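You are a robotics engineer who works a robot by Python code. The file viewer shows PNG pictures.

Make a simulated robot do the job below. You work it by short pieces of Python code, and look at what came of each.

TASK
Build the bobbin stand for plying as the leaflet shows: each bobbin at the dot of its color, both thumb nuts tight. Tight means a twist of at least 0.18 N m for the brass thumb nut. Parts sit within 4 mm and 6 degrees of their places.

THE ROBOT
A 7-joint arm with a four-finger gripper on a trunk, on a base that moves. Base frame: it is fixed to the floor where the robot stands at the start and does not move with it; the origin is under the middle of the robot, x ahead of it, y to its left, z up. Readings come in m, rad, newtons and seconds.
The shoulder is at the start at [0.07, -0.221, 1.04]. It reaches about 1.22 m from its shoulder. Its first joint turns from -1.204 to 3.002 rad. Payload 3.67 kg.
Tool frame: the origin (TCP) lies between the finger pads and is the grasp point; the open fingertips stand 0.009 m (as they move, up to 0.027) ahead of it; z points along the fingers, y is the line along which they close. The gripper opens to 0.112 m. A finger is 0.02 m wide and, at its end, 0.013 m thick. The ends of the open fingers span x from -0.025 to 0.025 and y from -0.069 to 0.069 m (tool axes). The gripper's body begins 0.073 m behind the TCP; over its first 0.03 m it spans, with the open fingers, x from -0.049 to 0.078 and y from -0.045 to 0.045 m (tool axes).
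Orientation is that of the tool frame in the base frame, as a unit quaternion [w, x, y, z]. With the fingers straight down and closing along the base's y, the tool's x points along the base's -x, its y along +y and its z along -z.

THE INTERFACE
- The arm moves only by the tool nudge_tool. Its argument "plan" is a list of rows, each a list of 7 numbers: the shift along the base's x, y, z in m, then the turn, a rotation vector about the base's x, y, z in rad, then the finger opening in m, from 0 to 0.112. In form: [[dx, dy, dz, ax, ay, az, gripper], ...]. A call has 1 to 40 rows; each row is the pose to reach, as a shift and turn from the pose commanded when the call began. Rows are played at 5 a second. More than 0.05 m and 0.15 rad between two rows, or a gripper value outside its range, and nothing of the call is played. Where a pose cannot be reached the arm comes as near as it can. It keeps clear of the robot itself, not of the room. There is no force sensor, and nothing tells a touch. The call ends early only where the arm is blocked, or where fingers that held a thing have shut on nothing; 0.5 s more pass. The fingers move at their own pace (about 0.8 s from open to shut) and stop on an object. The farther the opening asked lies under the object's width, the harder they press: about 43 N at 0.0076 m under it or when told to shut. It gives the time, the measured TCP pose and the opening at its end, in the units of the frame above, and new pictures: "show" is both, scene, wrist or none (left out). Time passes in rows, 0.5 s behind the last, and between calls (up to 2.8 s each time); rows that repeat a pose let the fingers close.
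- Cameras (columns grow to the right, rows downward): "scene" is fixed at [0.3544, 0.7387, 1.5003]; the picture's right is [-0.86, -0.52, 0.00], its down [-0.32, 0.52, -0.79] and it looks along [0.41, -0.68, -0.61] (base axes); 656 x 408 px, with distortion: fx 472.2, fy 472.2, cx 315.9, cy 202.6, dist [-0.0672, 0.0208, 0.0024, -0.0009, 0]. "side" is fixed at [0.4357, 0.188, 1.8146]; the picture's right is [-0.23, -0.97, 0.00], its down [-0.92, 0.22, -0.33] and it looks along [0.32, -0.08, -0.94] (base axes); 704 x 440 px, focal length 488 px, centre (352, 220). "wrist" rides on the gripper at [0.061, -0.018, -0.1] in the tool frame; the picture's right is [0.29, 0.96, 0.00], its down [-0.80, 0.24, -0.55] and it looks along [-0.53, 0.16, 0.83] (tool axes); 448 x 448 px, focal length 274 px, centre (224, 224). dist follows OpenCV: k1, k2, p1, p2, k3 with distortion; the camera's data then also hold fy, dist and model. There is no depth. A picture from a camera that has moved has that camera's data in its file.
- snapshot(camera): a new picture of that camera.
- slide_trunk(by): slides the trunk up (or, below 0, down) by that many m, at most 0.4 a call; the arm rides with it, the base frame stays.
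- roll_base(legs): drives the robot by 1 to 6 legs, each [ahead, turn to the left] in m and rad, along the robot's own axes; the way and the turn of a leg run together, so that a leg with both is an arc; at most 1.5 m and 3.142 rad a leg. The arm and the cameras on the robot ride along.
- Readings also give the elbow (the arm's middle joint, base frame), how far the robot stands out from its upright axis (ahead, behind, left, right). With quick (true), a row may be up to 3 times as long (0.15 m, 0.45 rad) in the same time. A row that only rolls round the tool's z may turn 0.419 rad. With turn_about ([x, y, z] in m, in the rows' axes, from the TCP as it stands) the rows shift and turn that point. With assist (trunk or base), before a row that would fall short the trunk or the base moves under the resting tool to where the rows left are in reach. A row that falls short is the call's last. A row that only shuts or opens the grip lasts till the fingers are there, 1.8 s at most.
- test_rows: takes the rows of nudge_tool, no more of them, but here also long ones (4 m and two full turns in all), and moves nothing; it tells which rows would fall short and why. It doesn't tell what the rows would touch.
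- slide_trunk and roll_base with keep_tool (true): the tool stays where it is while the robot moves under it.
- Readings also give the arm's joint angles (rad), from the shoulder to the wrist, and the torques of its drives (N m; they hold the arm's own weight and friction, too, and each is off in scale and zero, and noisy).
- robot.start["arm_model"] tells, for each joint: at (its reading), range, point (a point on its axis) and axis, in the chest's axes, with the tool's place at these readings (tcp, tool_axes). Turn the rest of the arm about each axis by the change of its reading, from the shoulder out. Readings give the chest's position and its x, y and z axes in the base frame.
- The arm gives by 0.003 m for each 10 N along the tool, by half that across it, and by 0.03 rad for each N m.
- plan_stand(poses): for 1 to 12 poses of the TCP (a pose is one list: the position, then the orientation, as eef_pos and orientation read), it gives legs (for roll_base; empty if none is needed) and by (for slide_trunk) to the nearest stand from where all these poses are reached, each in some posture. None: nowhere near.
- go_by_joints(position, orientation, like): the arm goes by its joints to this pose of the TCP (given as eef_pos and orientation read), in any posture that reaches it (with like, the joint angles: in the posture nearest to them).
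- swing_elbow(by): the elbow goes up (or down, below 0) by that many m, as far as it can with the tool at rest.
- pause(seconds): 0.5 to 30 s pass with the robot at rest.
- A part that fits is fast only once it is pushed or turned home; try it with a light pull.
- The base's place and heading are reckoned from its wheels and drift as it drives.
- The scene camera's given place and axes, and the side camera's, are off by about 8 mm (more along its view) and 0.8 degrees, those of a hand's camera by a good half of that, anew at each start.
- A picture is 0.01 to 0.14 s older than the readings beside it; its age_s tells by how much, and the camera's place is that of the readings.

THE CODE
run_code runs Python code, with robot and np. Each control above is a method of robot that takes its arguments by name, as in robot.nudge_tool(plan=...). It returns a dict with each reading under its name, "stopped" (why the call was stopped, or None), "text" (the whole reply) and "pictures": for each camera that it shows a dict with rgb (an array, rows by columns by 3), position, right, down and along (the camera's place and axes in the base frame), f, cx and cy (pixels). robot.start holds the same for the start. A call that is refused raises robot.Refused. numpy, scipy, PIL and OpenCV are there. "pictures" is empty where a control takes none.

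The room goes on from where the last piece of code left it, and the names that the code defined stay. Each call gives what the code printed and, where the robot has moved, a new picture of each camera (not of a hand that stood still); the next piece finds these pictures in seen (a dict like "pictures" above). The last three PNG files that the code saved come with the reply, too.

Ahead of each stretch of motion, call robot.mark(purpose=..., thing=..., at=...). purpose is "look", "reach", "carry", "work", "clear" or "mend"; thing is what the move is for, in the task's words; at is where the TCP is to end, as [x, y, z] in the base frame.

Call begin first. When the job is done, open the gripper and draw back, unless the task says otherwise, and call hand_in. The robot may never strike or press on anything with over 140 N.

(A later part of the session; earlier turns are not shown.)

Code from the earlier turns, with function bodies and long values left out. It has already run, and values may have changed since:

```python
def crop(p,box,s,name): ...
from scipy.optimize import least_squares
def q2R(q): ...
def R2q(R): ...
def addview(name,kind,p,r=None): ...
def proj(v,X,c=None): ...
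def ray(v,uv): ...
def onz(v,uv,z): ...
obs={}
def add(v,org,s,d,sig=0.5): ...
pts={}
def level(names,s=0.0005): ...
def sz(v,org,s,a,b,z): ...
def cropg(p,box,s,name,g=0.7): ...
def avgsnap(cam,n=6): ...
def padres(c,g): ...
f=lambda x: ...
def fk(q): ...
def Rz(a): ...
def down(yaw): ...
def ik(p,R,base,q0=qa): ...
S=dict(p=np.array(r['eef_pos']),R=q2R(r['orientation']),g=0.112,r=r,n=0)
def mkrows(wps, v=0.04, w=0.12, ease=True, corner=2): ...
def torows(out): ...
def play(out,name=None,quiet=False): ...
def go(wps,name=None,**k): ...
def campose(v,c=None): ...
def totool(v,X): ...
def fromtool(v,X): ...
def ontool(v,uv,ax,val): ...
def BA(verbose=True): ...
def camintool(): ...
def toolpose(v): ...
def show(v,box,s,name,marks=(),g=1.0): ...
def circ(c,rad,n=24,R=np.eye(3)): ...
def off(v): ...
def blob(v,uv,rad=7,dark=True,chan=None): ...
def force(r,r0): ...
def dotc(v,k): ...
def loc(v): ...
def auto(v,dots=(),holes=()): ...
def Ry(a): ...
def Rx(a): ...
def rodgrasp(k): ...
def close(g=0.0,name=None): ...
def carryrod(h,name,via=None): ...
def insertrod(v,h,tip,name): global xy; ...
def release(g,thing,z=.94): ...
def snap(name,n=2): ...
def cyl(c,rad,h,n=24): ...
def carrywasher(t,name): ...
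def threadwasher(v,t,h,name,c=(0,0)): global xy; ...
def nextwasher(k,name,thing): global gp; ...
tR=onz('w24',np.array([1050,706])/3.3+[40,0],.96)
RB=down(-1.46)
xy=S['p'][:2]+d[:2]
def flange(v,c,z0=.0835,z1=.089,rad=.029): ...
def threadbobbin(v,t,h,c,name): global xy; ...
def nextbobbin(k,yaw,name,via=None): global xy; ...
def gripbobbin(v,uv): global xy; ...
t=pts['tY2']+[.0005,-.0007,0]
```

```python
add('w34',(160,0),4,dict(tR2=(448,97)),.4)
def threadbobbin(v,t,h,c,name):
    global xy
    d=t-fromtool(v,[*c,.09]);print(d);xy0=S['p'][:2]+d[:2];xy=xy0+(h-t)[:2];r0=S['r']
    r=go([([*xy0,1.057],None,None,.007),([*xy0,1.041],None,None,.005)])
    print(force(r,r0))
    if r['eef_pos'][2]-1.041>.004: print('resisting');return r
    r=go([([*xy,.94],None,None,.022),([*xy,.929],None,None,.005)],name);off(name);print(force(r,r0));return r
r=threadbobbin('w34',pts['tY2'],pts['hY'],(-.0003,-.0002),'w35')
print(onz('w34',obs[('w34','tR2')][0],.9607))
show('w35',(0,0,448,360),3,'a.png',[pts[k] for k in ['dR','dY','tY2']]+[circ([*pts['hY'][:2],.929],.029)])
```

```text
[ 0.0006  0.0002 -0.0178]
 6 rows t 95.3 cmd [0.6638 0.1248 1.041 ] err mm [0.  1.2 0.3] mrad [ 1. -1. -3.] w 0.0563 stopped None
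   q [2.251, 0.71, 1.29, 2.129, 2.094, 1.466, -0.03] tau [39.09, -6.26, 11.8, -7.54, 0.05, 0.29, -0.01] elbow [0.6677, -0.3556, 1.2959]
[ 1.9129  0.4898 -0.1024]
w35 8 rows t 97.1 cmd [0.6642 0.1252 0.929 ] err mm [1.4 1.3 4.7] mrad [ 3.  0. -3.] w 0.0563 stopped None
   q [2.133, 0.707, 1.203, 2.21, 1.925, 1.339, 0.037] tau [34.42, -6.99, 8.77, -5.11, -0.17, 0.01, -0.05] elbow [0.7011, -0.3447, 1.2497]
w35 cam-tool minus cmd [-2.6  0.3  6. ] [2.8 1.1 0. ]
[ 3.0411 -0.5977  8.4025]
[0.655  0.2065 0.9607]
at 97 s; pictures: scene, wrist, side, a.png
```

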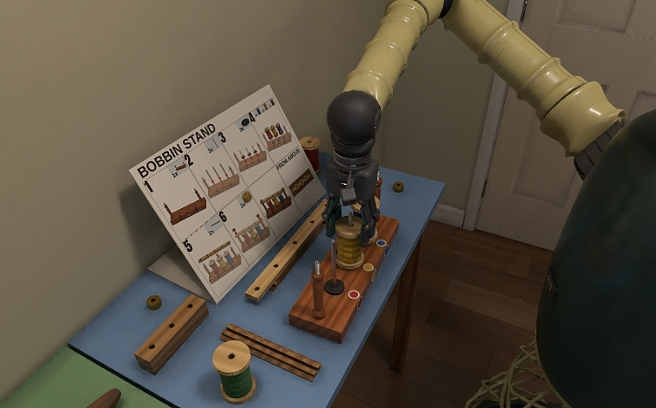

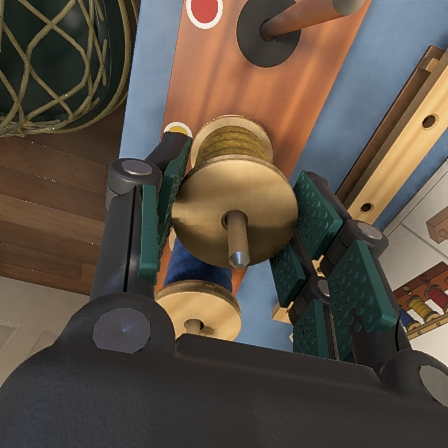

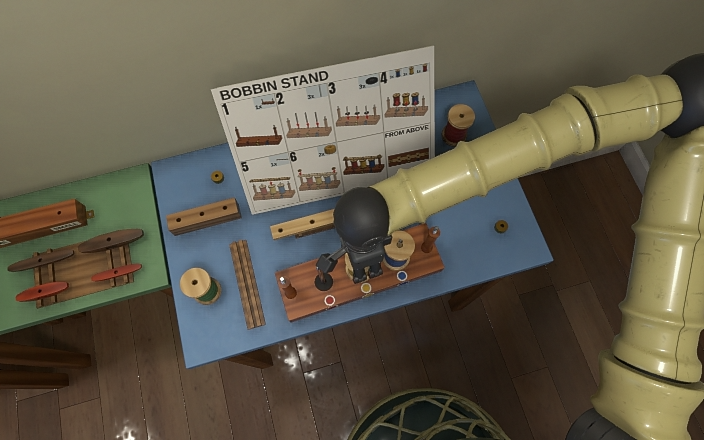

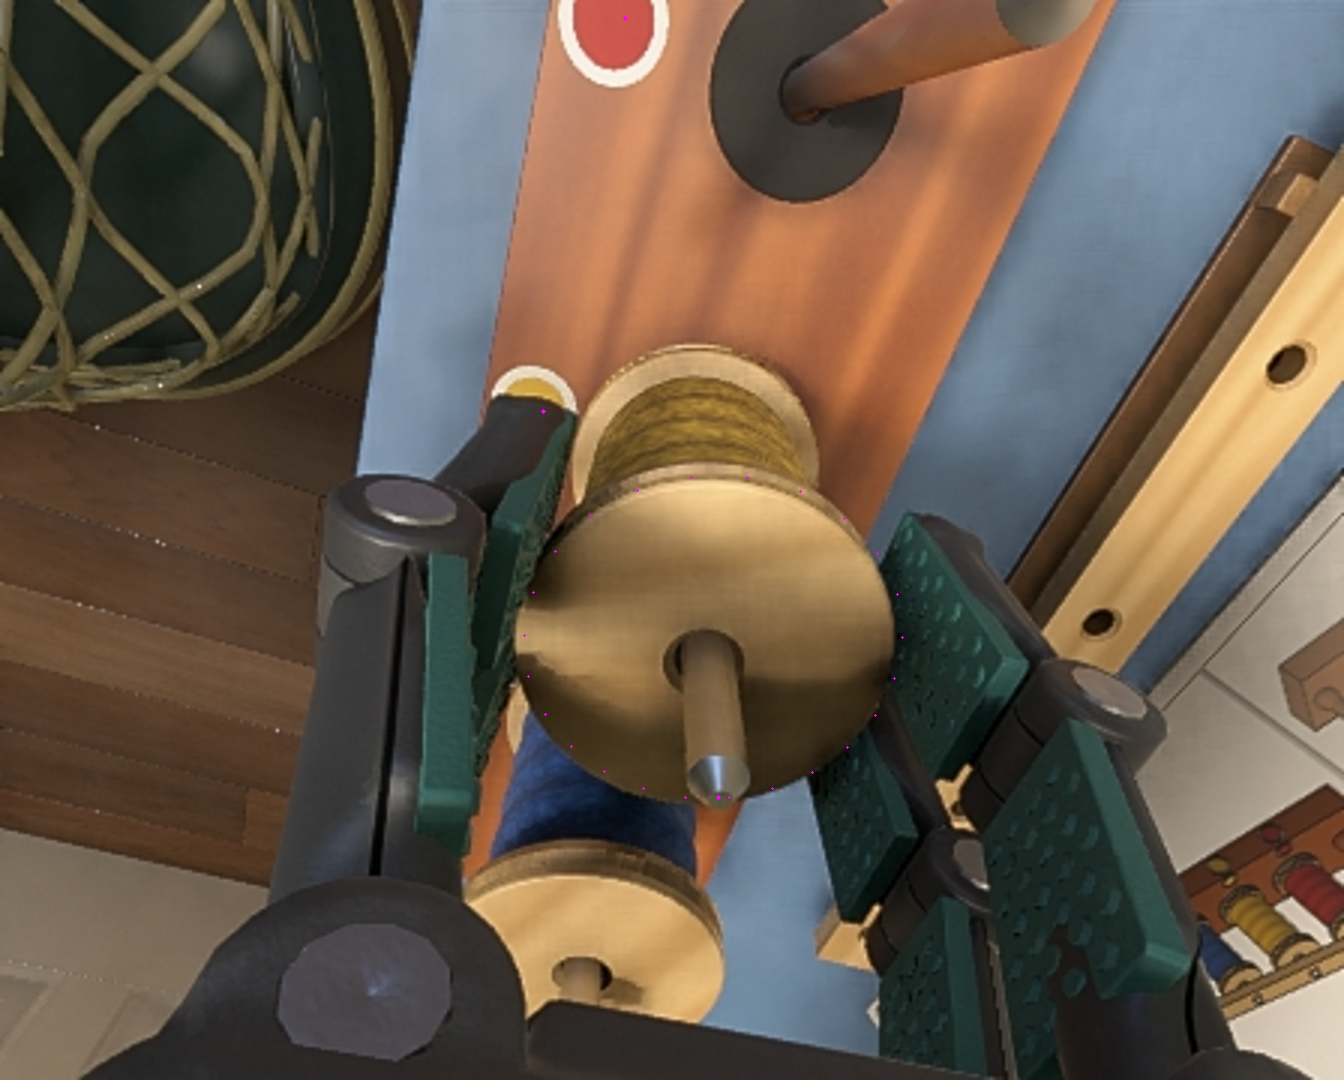

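```python
def handpts(w):
    L=[]
    for sx in(-1,1):
        for sy in(-1,1):
            L+=[[.025*sx,sy*(w/2+.013),.024,0],[.025*sx,sy*(w/2+.018),0,0],[.026*sx,sy*(w/2+.024),-.03,0],[.026*sx,sy*(w/2+.02),-.05,0]]
            L+=[[.032 if sx>0 else -.049,sy*.045,z,0] for z in(-.073,-.1,-.125,-.15)]
    return np.array(L+[[.072,-.024,-.115,.027],[0,0,-.222,.06],[0,0,-.17,.045]])
def dleaf(X):
    o=pts['lBR'];a=pts['lBL']-o;b=pts['lTR']-o
    s=np.clip((X-o)@a/(a@a),0,1);t=np.clip((X-o)@b/(b@b),0,1)
    return np.linalg.norm(X-o-s[:,None]*a-t[:,None]*b,axis=1)
def clear(p,R,w):
    H=handpts(w);d=dleaf(p+H[:,:3]@R.T)-H[:,3];return round(d.min(),3),H[d.argmin(),:3]
for yaw in [-.6,-.9,-1.2,-1.46]:
    print(yaw,[clear(np.array([*pts['red'][:2],z]),down(yaw),.078)[0] for z in [.89,.92,.95,.98,1.01,1.05]],[clear(np.array([x,-.155,1.012]),down(yaw),.078)[0] for x in [.85,.9,.93]])
```

```text
-0.6 [np.float64(0.018), np.float64(0.011), np.float64(0.007), np.float64(0.012), np.float64(0.017), np.float64(0.031)] [np.float64(0.059), np.float64(0.034), np.float64(0.015)]
-0.9 [np.float64(0.021), np.float64(0.021), np.float64(0.017), np.float64(0.014), np.float64(0.019), np.float64(0.025)] [np.float64(0.066), np.float64(0.028), np.float64(0.012)]
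-1.2 [np.float64(0.027), np.float64(0.028), np.float64(0.028), np.float64(0.028), np.float64(0.027), np.float64(0.031)] [np.float64(0.06), np.float64(0.025), np.float64(0.018)]
-1.46 [np.float64(0.024), np.float64(0.037), np.float64(0.037), np.float64(0.039), np.float64(0.041), np.float64(0.043)] [np.float64(0.058), np.float64(0.034), np.float64(0.032)]
at 97 s; pictures: none, as the robot has not moved
```

```python
nextbobbin('red',-1.44,'w36',[([.85,-.145,1.015],None,None)])
```

```text
2 rows t 97.8 cmd [0.6642 0.1252 0.932 ] err mm [ 0.1 -0.2  0.8] mrad [-4. -2. -3.] w 0.0775 stopped None
w36 17 rows t 101.6 cmd [ 0.9375 -0.1663  0.935 ] err mm [-1.3  0.7  0.1] mrad [-2.  1.  2.] w 0.081 stopped None
   q [2.119, 1.126, 1.096, 1.772, 1.799, 1.555, -0.784] tau [38.52, -14.56, 13.64, -4.45, 0.01, 0.08, -0.11] elbow [0.6185, -0.5254, 1.155]
w36 cam-tool minus cmd [-3.2  1.6  0.8] [0.1 4.5 3.9]
[-0.0001  0.0034  0.047 ]
at 102 s; pictures: scene, wrist, side, a.png
```

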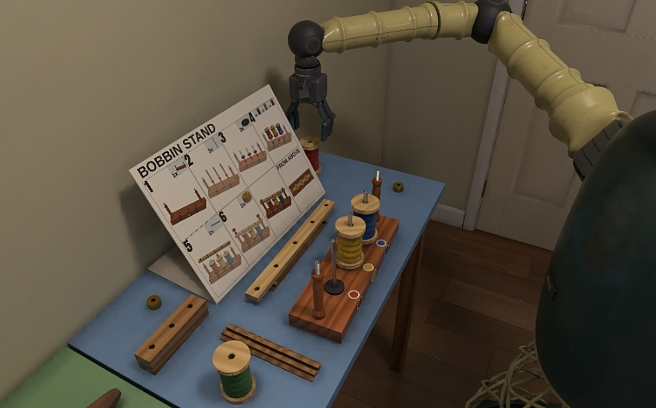

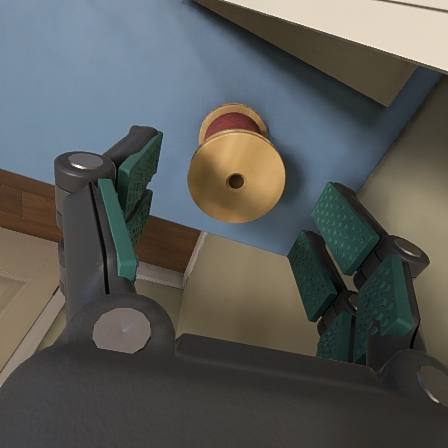

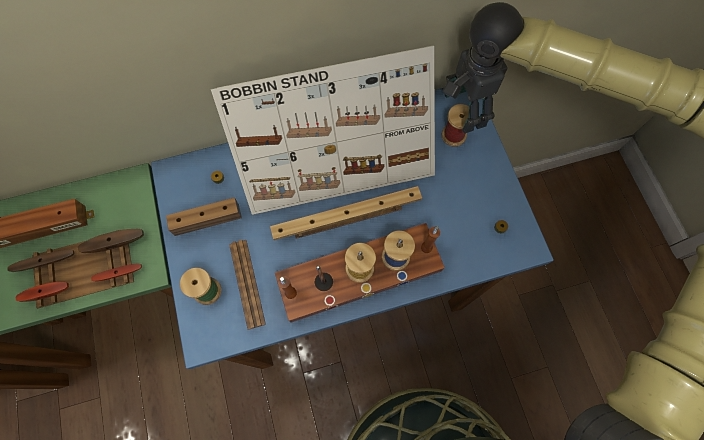

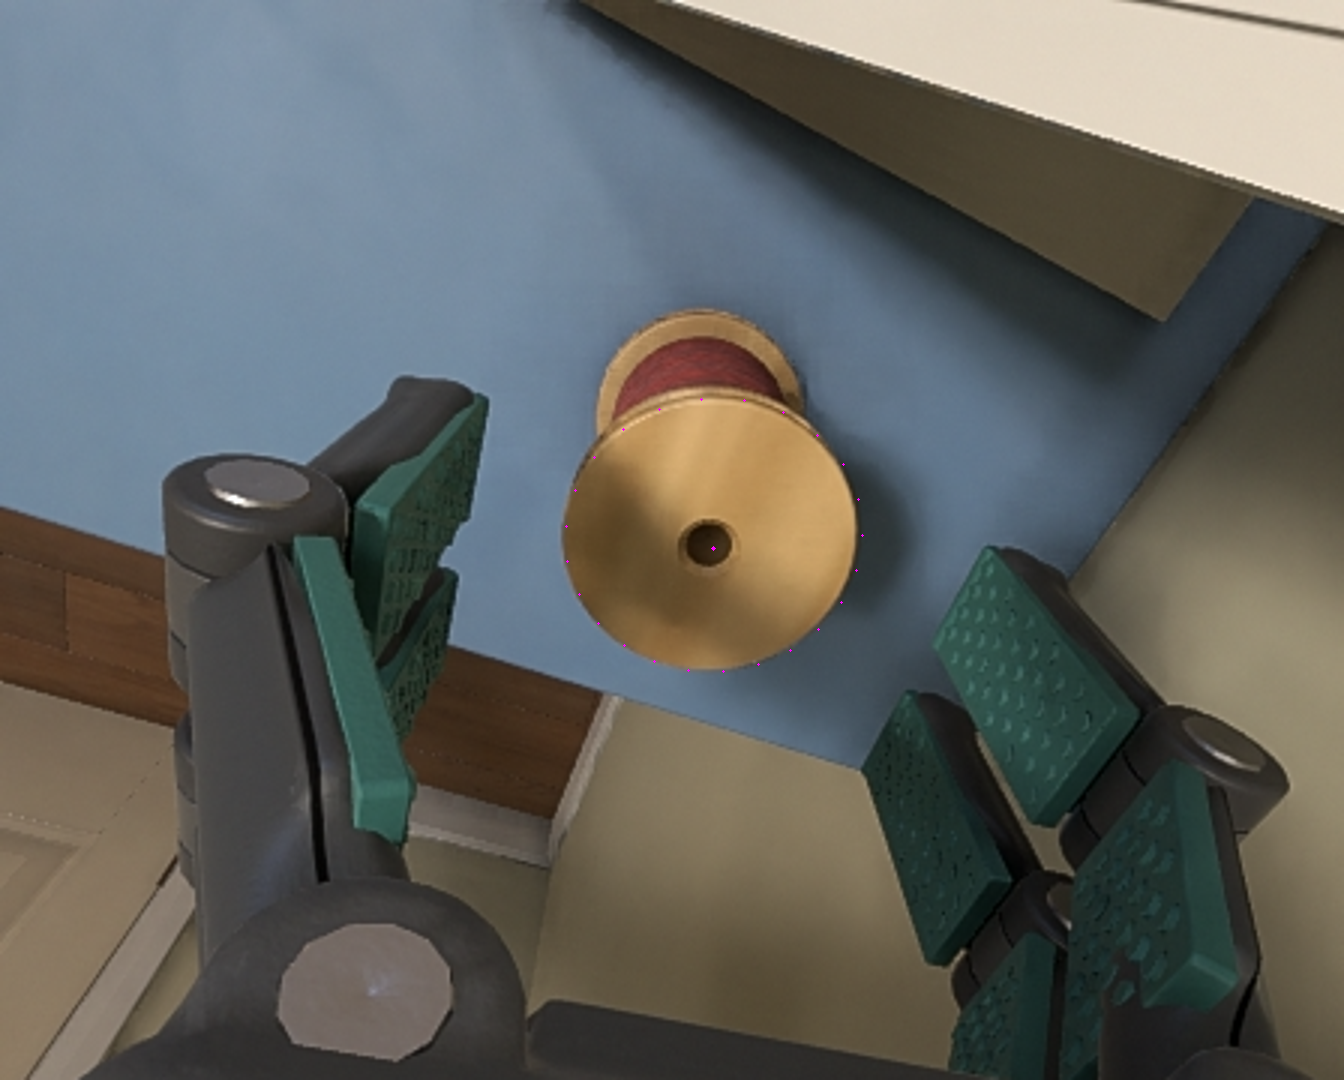

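```python
r=gripbobbin('w36',(709/3,546/3))
tR2=onz('w34',obs[('w34','tR2')][0],.9607)
t=tR2+[.001,-.001,0]
robot.mark(purpose='carry',thing='red bobbin onto the rod at the red dot',at=[t[0],t[1],.932])
r=go([([*xy,.92],None,None,.02),([.9,-.17,.99],None,None),([.82,-.115,1.075],RB,None),([.75,.02,1.092],None,None),([t[0]+.008,t[1]-.016,1.088],RB,None),([t[0],t[1],1.068],None,None,.02)],'w37')
auto('w37',['dR'],['b1','b2']);print(totool('w37',tR2))
show('w37',(160,0,448,300),4,'a.png',[flange('w37',(0,0),.086,.091),tR2,pts['sL'],pts['cFL'],pts['sR'],fromtool('w37',[0,0,.004])])
```

```text
[ 0.0022  0.0005 -0.0469]
 4 rows t 102.9 cmd [ 0.9397 -0.1658  0.891 ] err mm [-0.8  1.6 -0.2] mrad [-2.  1.  2.] w 0.081 stopped None
   q [2.075, 1.127, 1.066, 1.78, 1.768, 1.489, -0.78] tau [39.56, -14.26, 12.45, -4.49, -0.07, -0.06, -0.13] elbow [0.6235, -0.5223, 1.1438]
 1 rows t 104.0 cmd [ 0.9397 -0.1658  0.891 ] err mm [ 0.7  0.7 -0.8] mrad [1. 2. 2.] w 0.0557 stopped None
w37 18 rows t 108.0 cmd [0.656  0.2055 1.068 ] err mm [-0.5 -0.4 -0.3] mrad [-3. -0. -3.] w 0.0557 stopped None
   q [2.258, 0.539, 1.316, 2.002, 2.15, 1.454, 0.003] tau [42.19, -1.2, 11.44, -11.83, 0.1, 0.29, 0.06] elbow [0.678, -0.2731, 1.3247]
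 loc [ 0.6  0.5 -0.   0.4 -0.8  0.1] {'dR': [0.1, -0.0], 'b1': [-0.1, -0.3], 'b2': [-0.0, 0.3]}
w37 cam-tool minus cmd [-0.7  1.1  0.5] [-2.   0.8 -0.6]
[ 0.0001 -0.0002  0.1078]
at 108 s; pictures: scene, wrist, side, a.png
```

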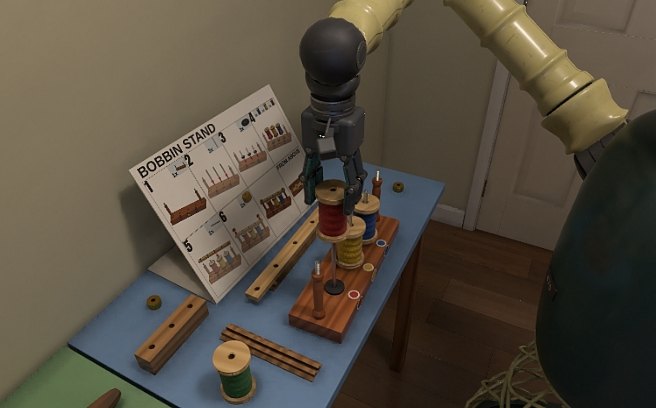

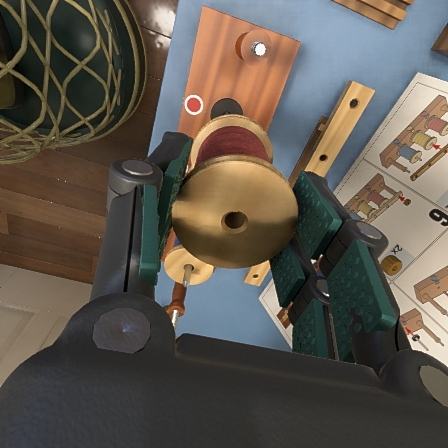

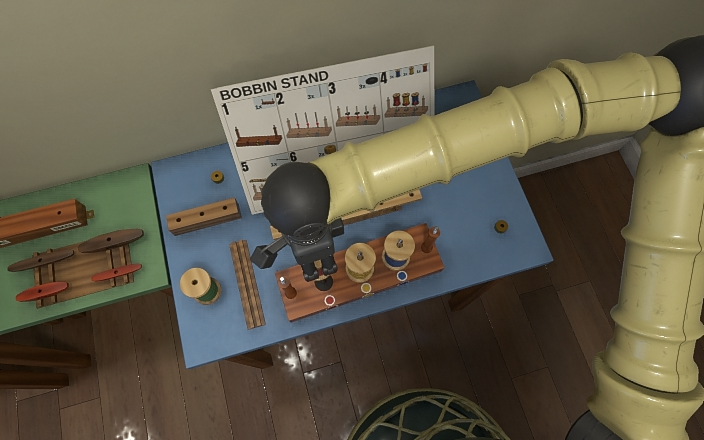

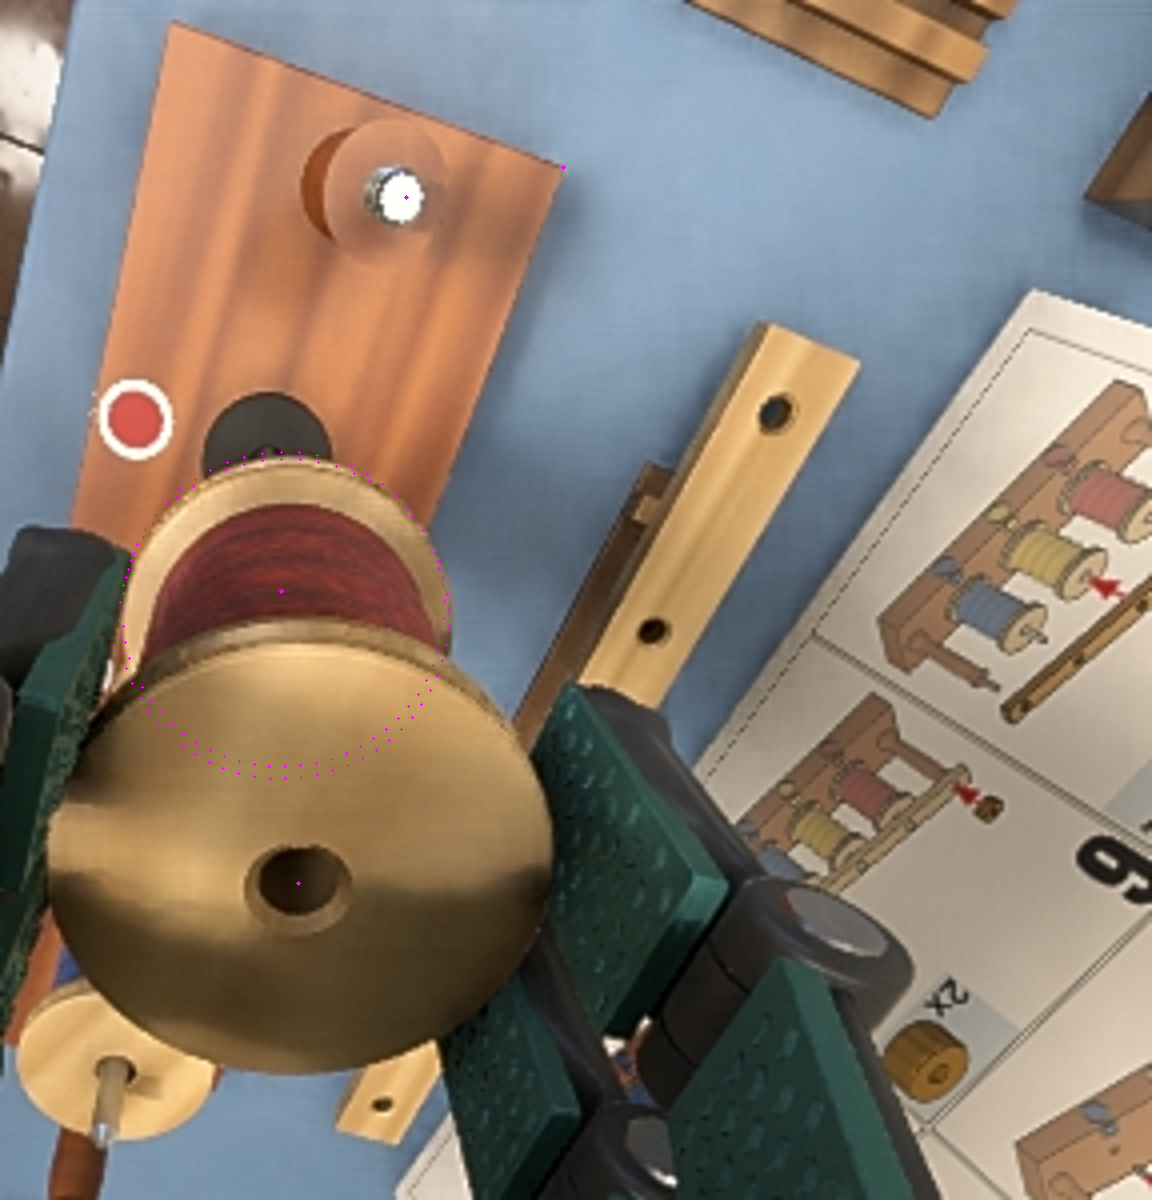

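```python
add('w37',(160,0),4,dict(sL=(402,196),cFL=(565,170),cNL=(172,20),b5=(383,1105),tB3=(103,1140)),.4)
loc('w37');print(totool('w37',tR2),onz('w37',obs[('w37','tB3')][0],.9607))
r=threadbobbin('w37',tR2,pts['hR']+[0,-.0007,0],(-.0006,-.0002),'w38')
show('w38',(0,0,448,360),3,'a.png',[pts[k] for k in ['dR','sL','cFL','b1','b2']]+[circ([*pts['hR'][:2],.929],.029),[*pts['hR'][:2],.9607]])
```

```text
loc [ 1.1  0.7  0.4 -0.9  1.2  0.9] {'dR': [0.2, -0.2], 'b1': [-0.0, -0.2], 'b2': [-0.0, 0.3], 'sL': [0.6, 0.2], 'cFL': [-0.6, -0.7], 'cNL': [-0.3, 0.4], 'b5': [-0.1, 0.4]}
w37 cam-tool minus cmd [-0.3  1.3  0.9] [-3.3  2.9  0.1]
[ 0.0001 -0.0004  0.1082] [0.671  0.0504 0.9607]
[-0.0003  0.0006 -0.0182]
 6 rows t 109.5 cmd [0.6556 0.2061 1.041 ] err mm [-0.2  0.7  0.8] mrad [-1. -1. -3.] w 0.0557 stopped None
   q [2.236, 0.536, 1.293, 2.028, 2.119, 1.417, 0.019] tau [41.72, -2.32, 11.84, -8.68, 0.12, 0.09, -0.11] elbow [0.6859, -0.2697, 1.3184]
[ 3.4307 -0.4344  3.7791]
w38 8 rows t 111.3 cmd [0.6552 0.2022 0.929 ] err mm [-1.1  0.7  5.1] mrad [ 2. -4. -3.] w 0.0557 stopped None
   q [2.131, 0.531, 1.203, 2.114, 1.96, 1.286, 0.087] tau [37.34, -4.02, 8.54, -4.42, -0.23, 0.0, -0.06] elbow [0.7089, -0.2594, 1.2776]
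w38 cam-tool minus cmd [-1.8  1.1  4.8] [-1.4  0.8 -0.3]
[ 6.3787 -0.1594 13.8499]
at 111 s; pictures: scene, wrist, side, a.png
```

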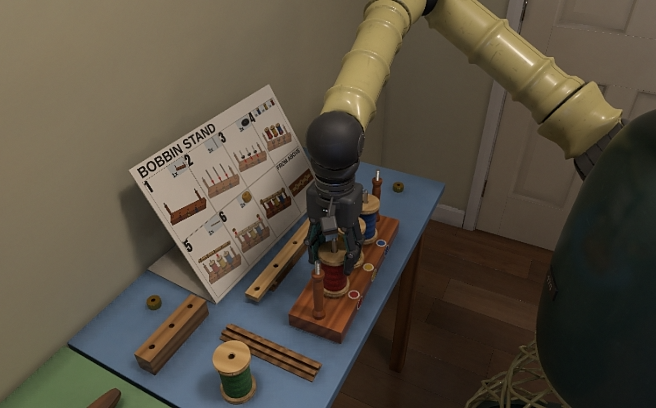

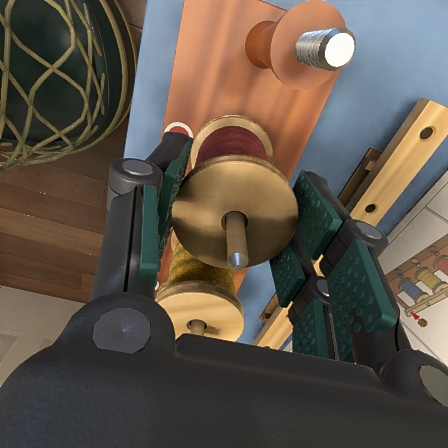

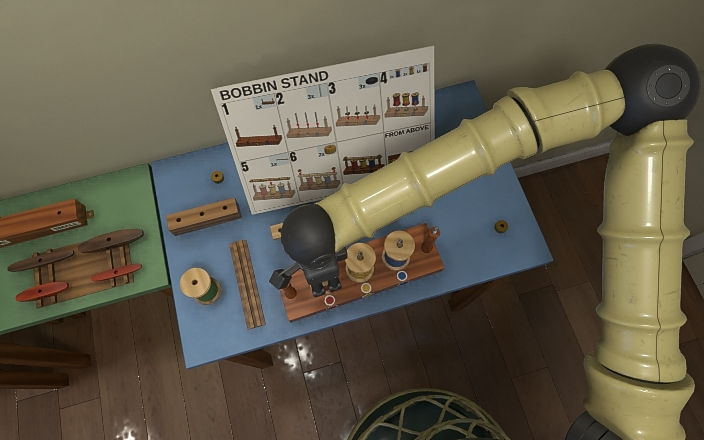

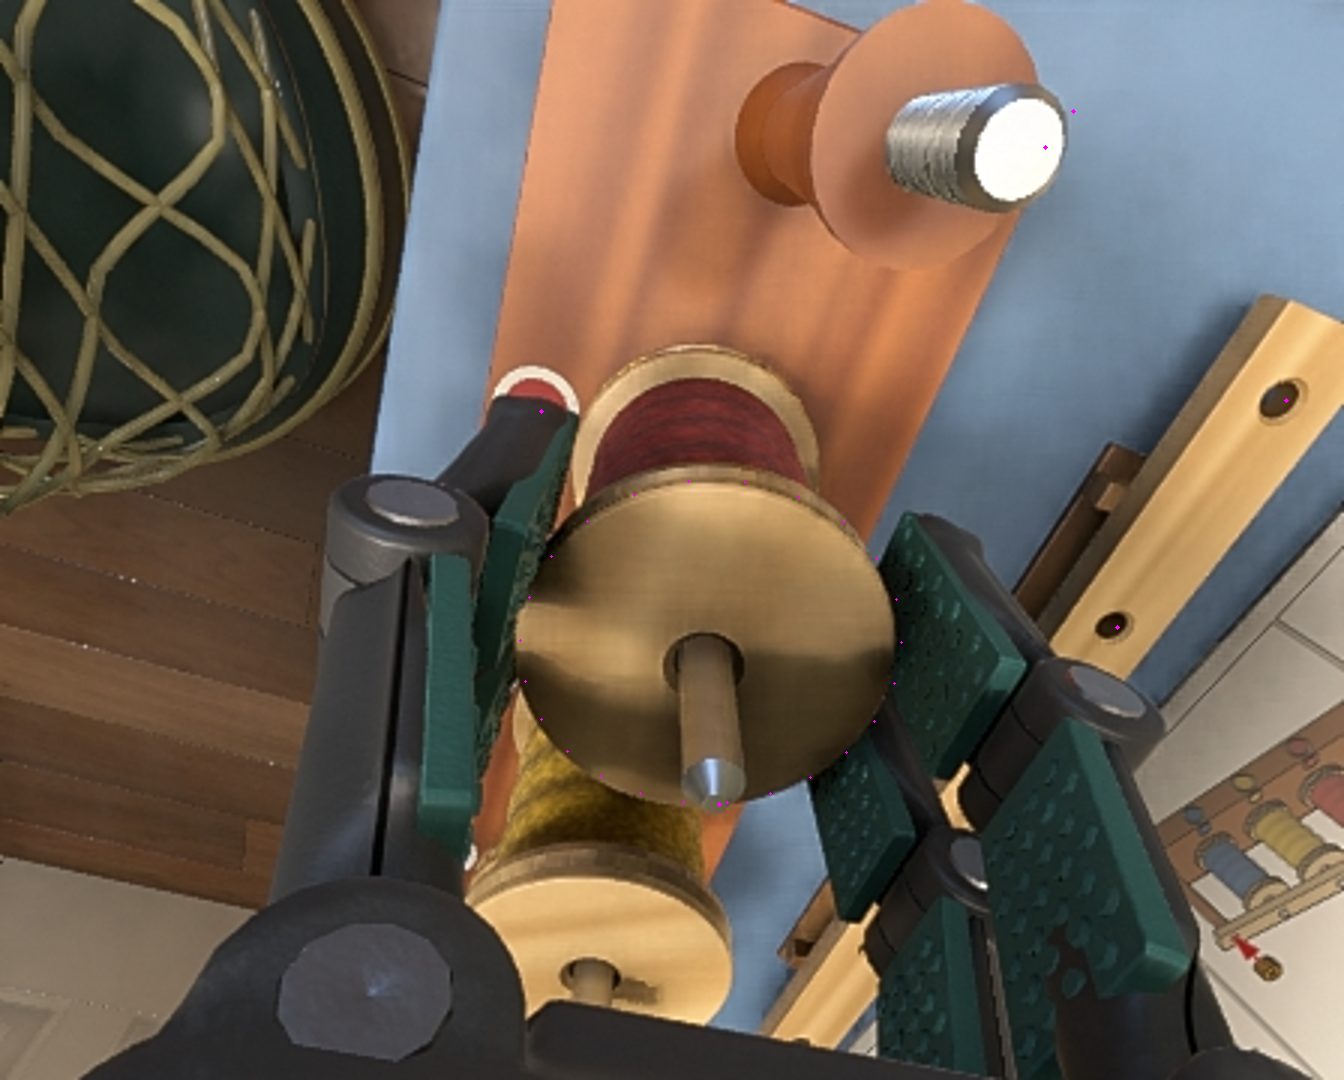

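```python
add('w38',(0,0),3,dict(sL=(1018,149),b1=(1281,401),b2=(1114,627)),.4)
BA(['b1','b2','b3','b4','b5','sL','sR','hR','hY','hB'])
print('rod R',onz('w38',(712/3,801/3),.9607))
ab=np.arctan2(pts['b5'][0]-pts['b1'][0],pts['b1'][1]-pts['b5'][1]);as_=np.arctan2(pts['sR'][0]-pts['sL'][0],pts['sL'][1]-pts['sR'][1]);print(ab,as_)
release(.076,'red bobbin',.931)
gp=np.r_[pts['b3'][:2],.8365]+[.001,-.001,0]
robot.mark(purpose='reach',thing='top bar',at=list(gp))
r=go([([*xy,.992],None,None,.03),([xy[0]+.02,xy[1]-.01,1.012],None,None),([gp[0]-.02,gp[1]+.012,1.005],down(ab-np.pi/2),.05),([gp[0],gp[1],.96],None,.044),([gp[0],gp[1],.865],None,None,.03)],'w39')
auto('w39',[],['b2','b3','b4']);print(totool('w39',np.array([pts[k] for k in ['b2','b3','b4']])))
show('w39',(60,0,448,360),3,'a.png',[circ(pts[k],.006) for k in ['b2','b3','b4','b5']])
```

```text
cost 227.9575479490623 n 507 wrist [-0.0052 -0.0016 -0.0042  0.0033 -0.0041 -0.0005] [0.0002 0.0002 0.0003 0.0012 0.0011 0.0009]
 d w34 [ 1.6 -0.3 -0.1 -0.5 -1.9 -2.2]
 d w37 [ 0.6  0.4  0.3 -0.3  0.2  1.3]
 d w38 [ 0.9  0.5  0.1  0.4  1.1 -0.5]
  big side kFL [-0.1522 -1.5092]
b1 [0.787  0.2711 0.8244] [0.0004 0.0003 0.0006]
b2 [0.7917 0.2015 0.8243] [0.0005 0.0004 0.0007]
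b3 [0.7965 0.1237 0.8245] [0.0005 0.0004 0.0007]
b4 [0.8015 0.0457 0.8245] [0.0006 0.0004 0.0007]
b5 [ 0.806  -0.0242  0.8244] [0.0005 0.0004 0.0006]
hB [0.6712 0.0481 0.8352] [0.0003 0.0003 0.0006]
hR [0.6544 0.2033 0.8349] [0.0003 0.0004 0.0005]
hY [0.6629 0.1257 0.8349] [0.0003 0.0003 0.0005]
sL [0.6467 0.2729 0.9669] [0.0003 0.0003 0.0005]
sR [ 0.679  -0.0212  0.9666] [0.0005 0.0005 0.0007]
rod R [0.6546 0.2038 0.9607]
0.0643880370830267 0.10937640205756317
 2 rows t 112.3 cmd [0.6552 0.2022 0.932 ] err mm [-0.1 -0.7  0.4] mrad [ 1.  4. -3.] w 0.0763 stopped None
w39 12 rows t 115.1 cmd [0.7975 0.1227 0.865 ] err mm [-0.1  0.8  1.8] mrad [1. 1. 3.] w 0.0438 stopped None
   q [2.033, 0.696, 1.093, 1.965, 1.841, 1.288, -0.161] tau [48.88, -4.71, 13.15, -5.51, 0.0, 0.2, 0.17] elbow [0.7172, -0.3351, 1.2098]
 loc [ 1.   0.3 -0.1  0.6 -0.2  0.7] {'b2': [-0.0, -0.1], 'b3': [-0.0, 0.3], 'b4': [0.2, -0.2]}
w39 cam-tool minus cmd [-0.6  1.3  2.7] [0.1 4.3 4.7]
[[ 0.0776  0.0004  0.0435]
 [-0.0003 -0.0002  0.0432]
 [-0.0785 -0.0006  0.0432]]
at 115 s; pictures: scene, wrist, side, a.png
```

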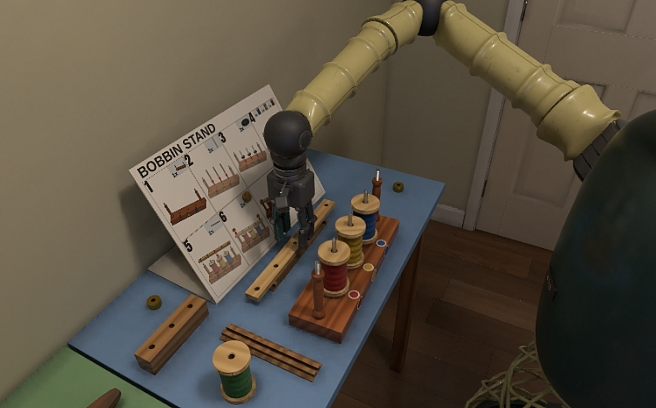

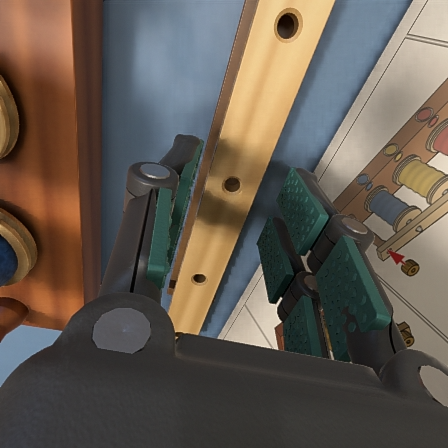

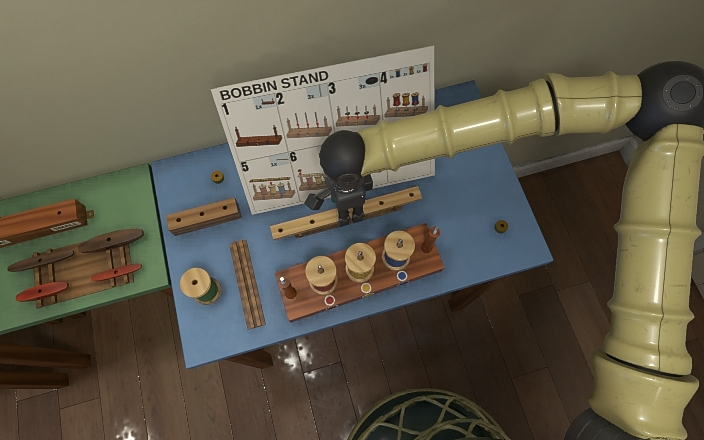

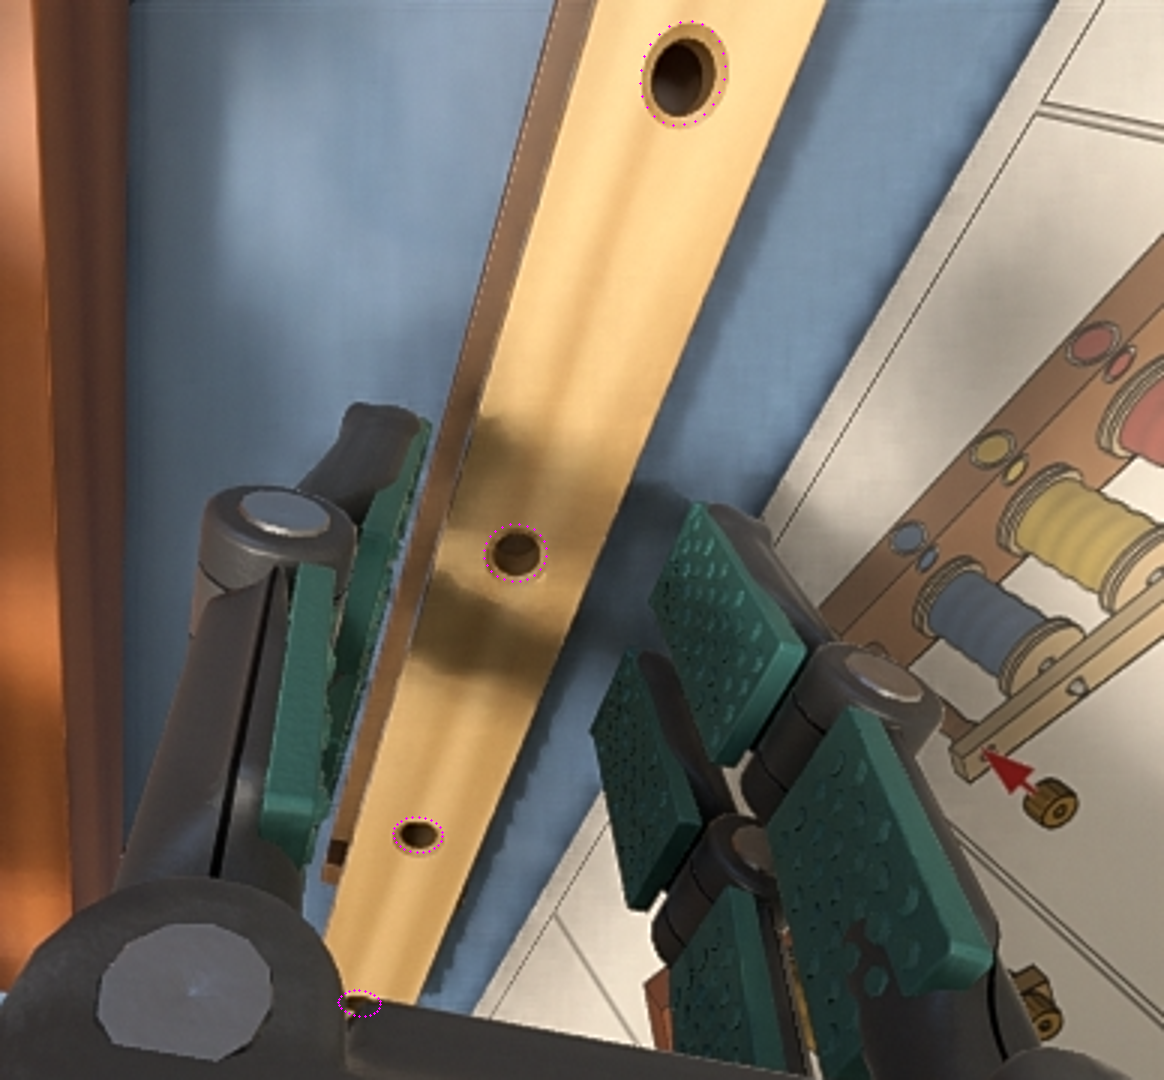

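```python
r=go([([gp[0]-.0002,gp[1]-.0003,.836],down(ab-np.pi/2-.0055),None,.015)])
r=close(.018,'w40');off('w40')
mid=(pts['sL']+pts['sR'])/2
robot.mark(purpose='carry',thing='top bar onto the posts and rods',at=[mid[0],mid[1],.966])
RS=down(as_-np.pi/2-.003);p=S['p'].copy();t=mid+[.0006,-.001,0]
if .024<r['width']<.034:
    r=go([(p+[0,0,.025],None,None,.015),(p+[-.005,0,.13],None,None,.035),([.755,t[1],1.018],None,None,.035),([t[0]+.015,t[1],1.02],RS,None,.035),([t[0],t[1],1.004],None,None,.015)],'w41');off('w41')
    BH=np.array([[x,0,.014] for x in [.1475,.078,0,-.078,-.1475]])
    show('w41',(100,0,400,360),3.5,'a.png',[fromtool('w41',circ(h,.0065)) for h in BH[1:]]+[pts[k] for k in ['dR','dY','dB','sL','sR','cFR']])
    addview('s41','scene',avgsnap('scene',4)[0]);addview('d41','side',avgsnap('side',3)[0])
    show('s41',(290,140,410,310),7,'b.png',[fromtool('w41',h) for h in BH]+[pts[k] for k in ['sL','sR']],.7)
    show('d41',(260,205,460,310),6,'c.png',[fromtool('w41',h) for h in BH]+[pts[k] for k in ['sL','sR']],.7)
```

```text
2 rows t 115.9 cmd [0.7973 0.1224 0.836 ] err mm [0.8 1.2 0. ] mrad [ 1.  1. -1.] w 0.0438 stopped None
   q [2.004, 0.691, 1.068, 1.969, 1.806, 1.251, -0.143] tau [46.35, -6.11, 10.99, -3.65, -0.07, -0.12, -0.18] elbow [0.725, -0.3296, 1.2024]
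w40 1 rows t 116.4 cmd [0.7973 0.1224 0.836 ] err mm [ 0.5  1.7 -0.2] mrad [ 1.  1. -1.] w 0.0298 stopped None
w40 cam-tool minus cmd [-1.3  0.8  1.3] [1.6 3.9 2.3]
w41 12 rows t 119.3 cmd [0.6634 0.1248 1.004 ] err mm [0.8 0.7 0. ] mrad [-3. -0. -2.] w 0.0298 stopped None
   q [2.236, 0.702, 1.236, 2.164, 2.053, 1.407, -0.01] tau [40.11, -7.01, 11.41, -8.03, 0.18, 0.22, -0.14] elbow [0.6741, -0.3488, 1.2899]
w41 cam-tool minus cmd [-1.9  1.4  1.3] [-2.2  3.   0.5]
at 119 s; pictures: scene, wrist, side, a.png, b.png, c.png
```

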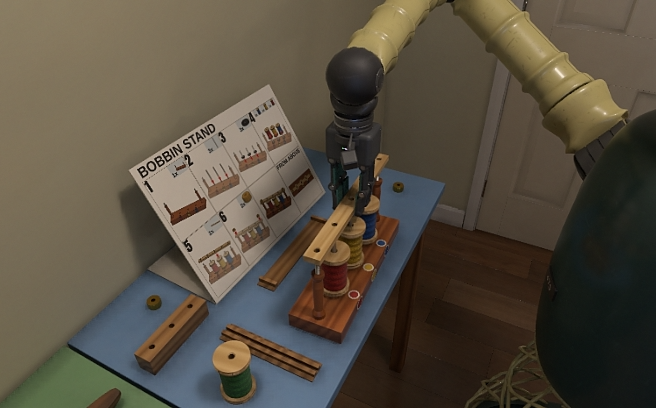

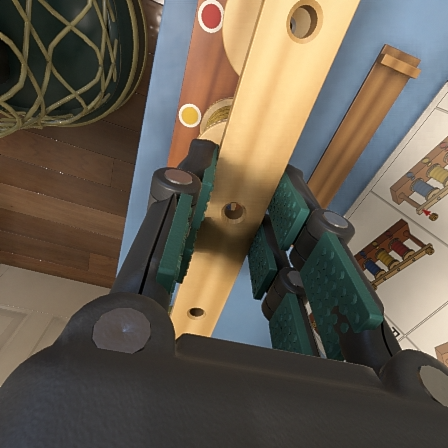

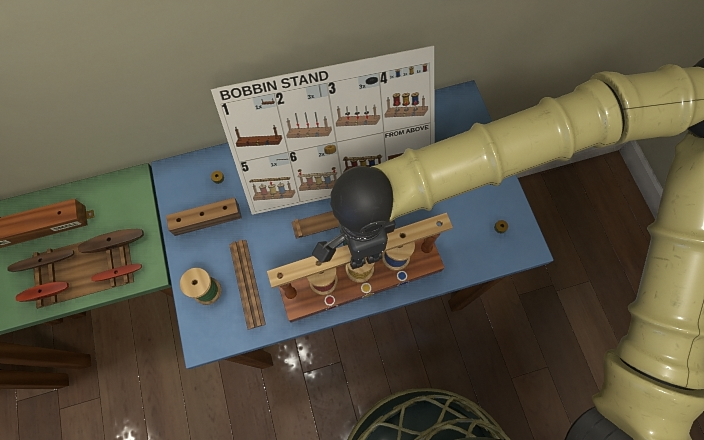

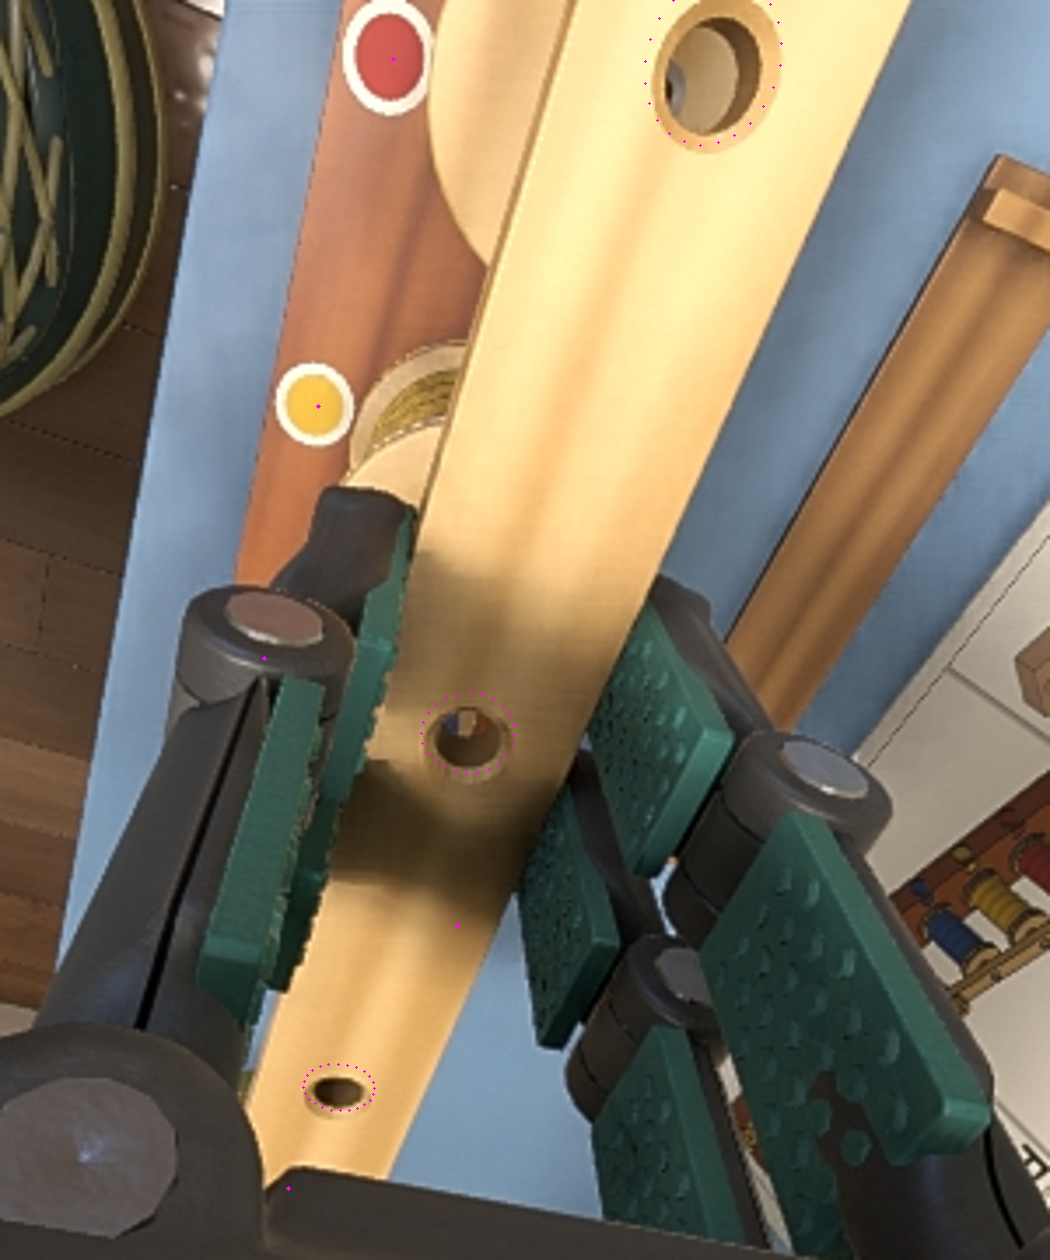

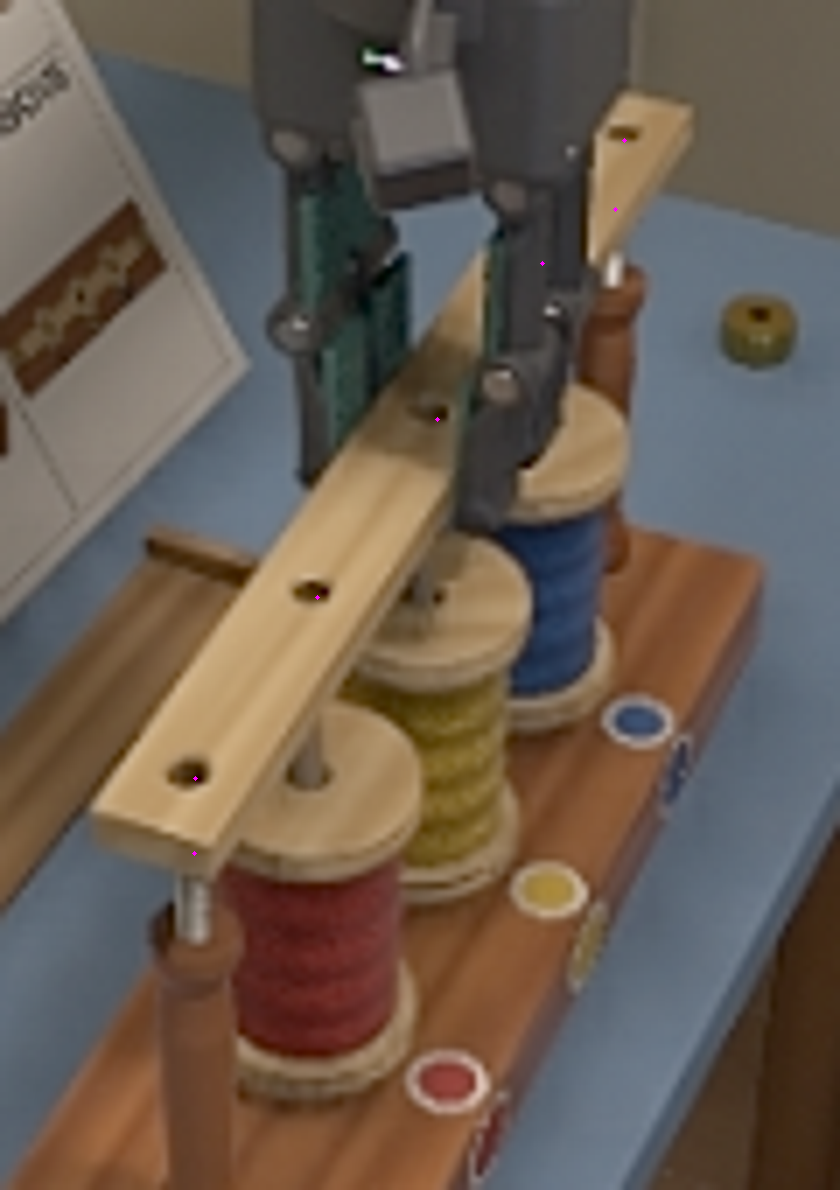

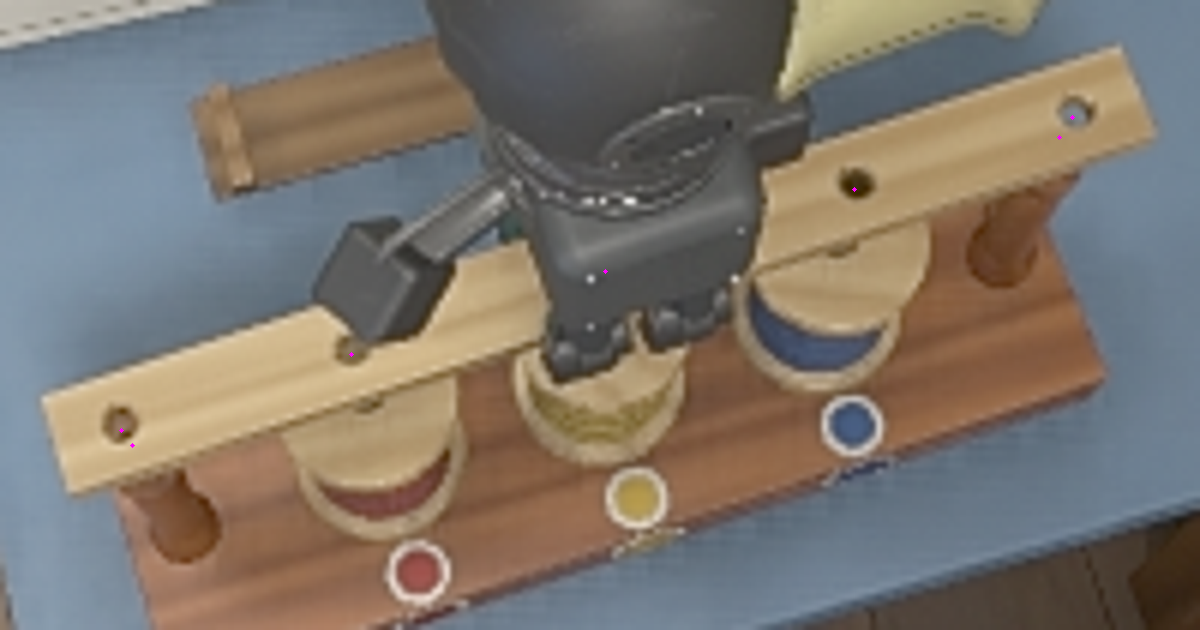

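```python
auto('w41',['dR','dY'])
bo=[('w41',(100,0),3.5,{1:(717,72),2:(467,743),3:(338,1096)},.8),('s41',(290,140),7,{0:(189,774),1:(311,591),2:(430,412),4:(623,133)},.4),('d41',(260,205),6,{0:(120,423),1:(351,348),3:(857,183),4:(1076,112)},.4)]
sx=np.array([.1478,.078,0,-.078,-.1478])
def barpts(x): return x[:3]+np.outer(sx,[-np.sin(x[3]),np.cos(x[3]),x[4]])
def fitbar(bo):
    f=lambda x:np.concatenate([(proj(v,barpts(x)[i])-(np.array(uv)/s+o))/sg for v,o,s,D,sg in bo for i,uv in D.items()])
    s=least_squares(f,np.r_[mid[:2],.99,as_,0],x_scale=.001);print(s.x,s.fun.round(1));return s.x
x=fitbar(bo);print(mid,as_)
print((barpts(x)-np.array([pts['sL'],pts['hR'],pts['hY'],pts['hB'],pts['sR']]))*1e3)
print(totool('w41',barpts(x)))
```

```text
loc [ 0.8  0.1 -0.   0.1 -0.7  0. ] {'dY': [0.1, 0.0]}
w41 cam-tool minus cmd [-1.1  1.5  1.3] [-2.2  2.4  0.5]
[ 0.6628  0.1257  0.9924  0.1033 -0.0067] [ 0.3  0.4  0.8 -0.1 -0.1  0.3  0.  -0.2  0.6  0.1  1.3  0.4  0.2 -0.1  0.   0.4  0.1  0.2 -0.8  0.3 -0.4  0. ]
[0.6628 0.1258 0.9667] 0.10937640205756317
[[  0.822   -0.1571  24.5731]
 [  0.3629   0.0443 156.9803]
 [ -0.1088   0.0451 157.541 ]
 [ -0.3866  -0.0048 157.8145]
 [ -0.9824  -0.1001  26.8227]]
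[[ 0.1472  0.0009  0.0135]
 [ 0.0774  0.0007  0.0132]
 [-0.0006  0.0004  0.0128]
 [-0.0786  0.0001  0.0124]
 [-0.1484 -0.0001  0.0121]]
at 119 s; pictures: none, as the robot has not moved
```

```python
r0=S['r'];xy=S['p'][:2].copy();R2=Rx(.005)@Rz(.0055)@S['R']
r=go([([*xy,.995],R2,None,.004),([*xy,.977],None,None,.0035)],'w42');print(force(r,r0));auto('w42',['dR','dY'])
if toolpose('w42')[0][2]-.977<.0035:
    r=go([([*xy,.961],None,None,.004)],'w43');print(force(r,r0));auto('w43',['dR','dY'])
addview('s43','scene',avgsnap('scene',4)[0]);addview('d43','side',avgsnap('side',3)[0])
show('s43',(290,140,410,310),7,'b.png',[pts[k] for k in ['sL','sR','dR','dB']],.7)
show('d43',(260,205,460,310),6,'c.png',[pts[k] for k in ['sL','sR','dR','dB']],.7)
```

```text
w42 9 rows t 121.4 cmd [0.6634 0.1248 0.977 ] err mm [-0.4 -0.   1.1] mrad [-1. -1. -2.] w 0.0298 stopped None
   q [2.211, 0.705, 1.211, 2.187, 2.009, 1.368, 0.0] tau [39.83, -7.57, 10.41, -7.48, 0.04, 0.04, -0.12] elbow [0.6815, -0.3502, 1.2787]
[-0.1595 -0.8197  3.0614]
 loc [ 1.5  0.6 -0.2  0.4 -1.1 -0.1] {'dY': [0.2, -0.0]}
w42 cam-tool minus cmd [-1.3  1.   2. ] [ 1.1 -1.7  2.2]
w43 5 rows t 122.7 cmd [0.6634 0.1248 0.961 ] err mm [-2.4  2.1  4.6] mrad [-2.  0. -2.] w 0.0298 stopped None
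   q [2.197, 0.7, 1.197, 2.196, 1.988, 1.349, 0.009] tau [35.4, -6.53, 8.28, -6.08, -0.34, -0.1, -0.08] elbow [0.6829, -0.3484, 1.2769]
[-0.5572 -1.385   9.8772]
 loc [ 1.8 -0.7  0.1 -0.5 -1.1  0.2] {'dY': [0.1, 0.1]}
w43 cam-tool minus cmd [-1.2  1.8  4.2] [-0.4  2.5  1.9]
at 123 s; pictures: scene, wrist, side, b.png, c.png
```

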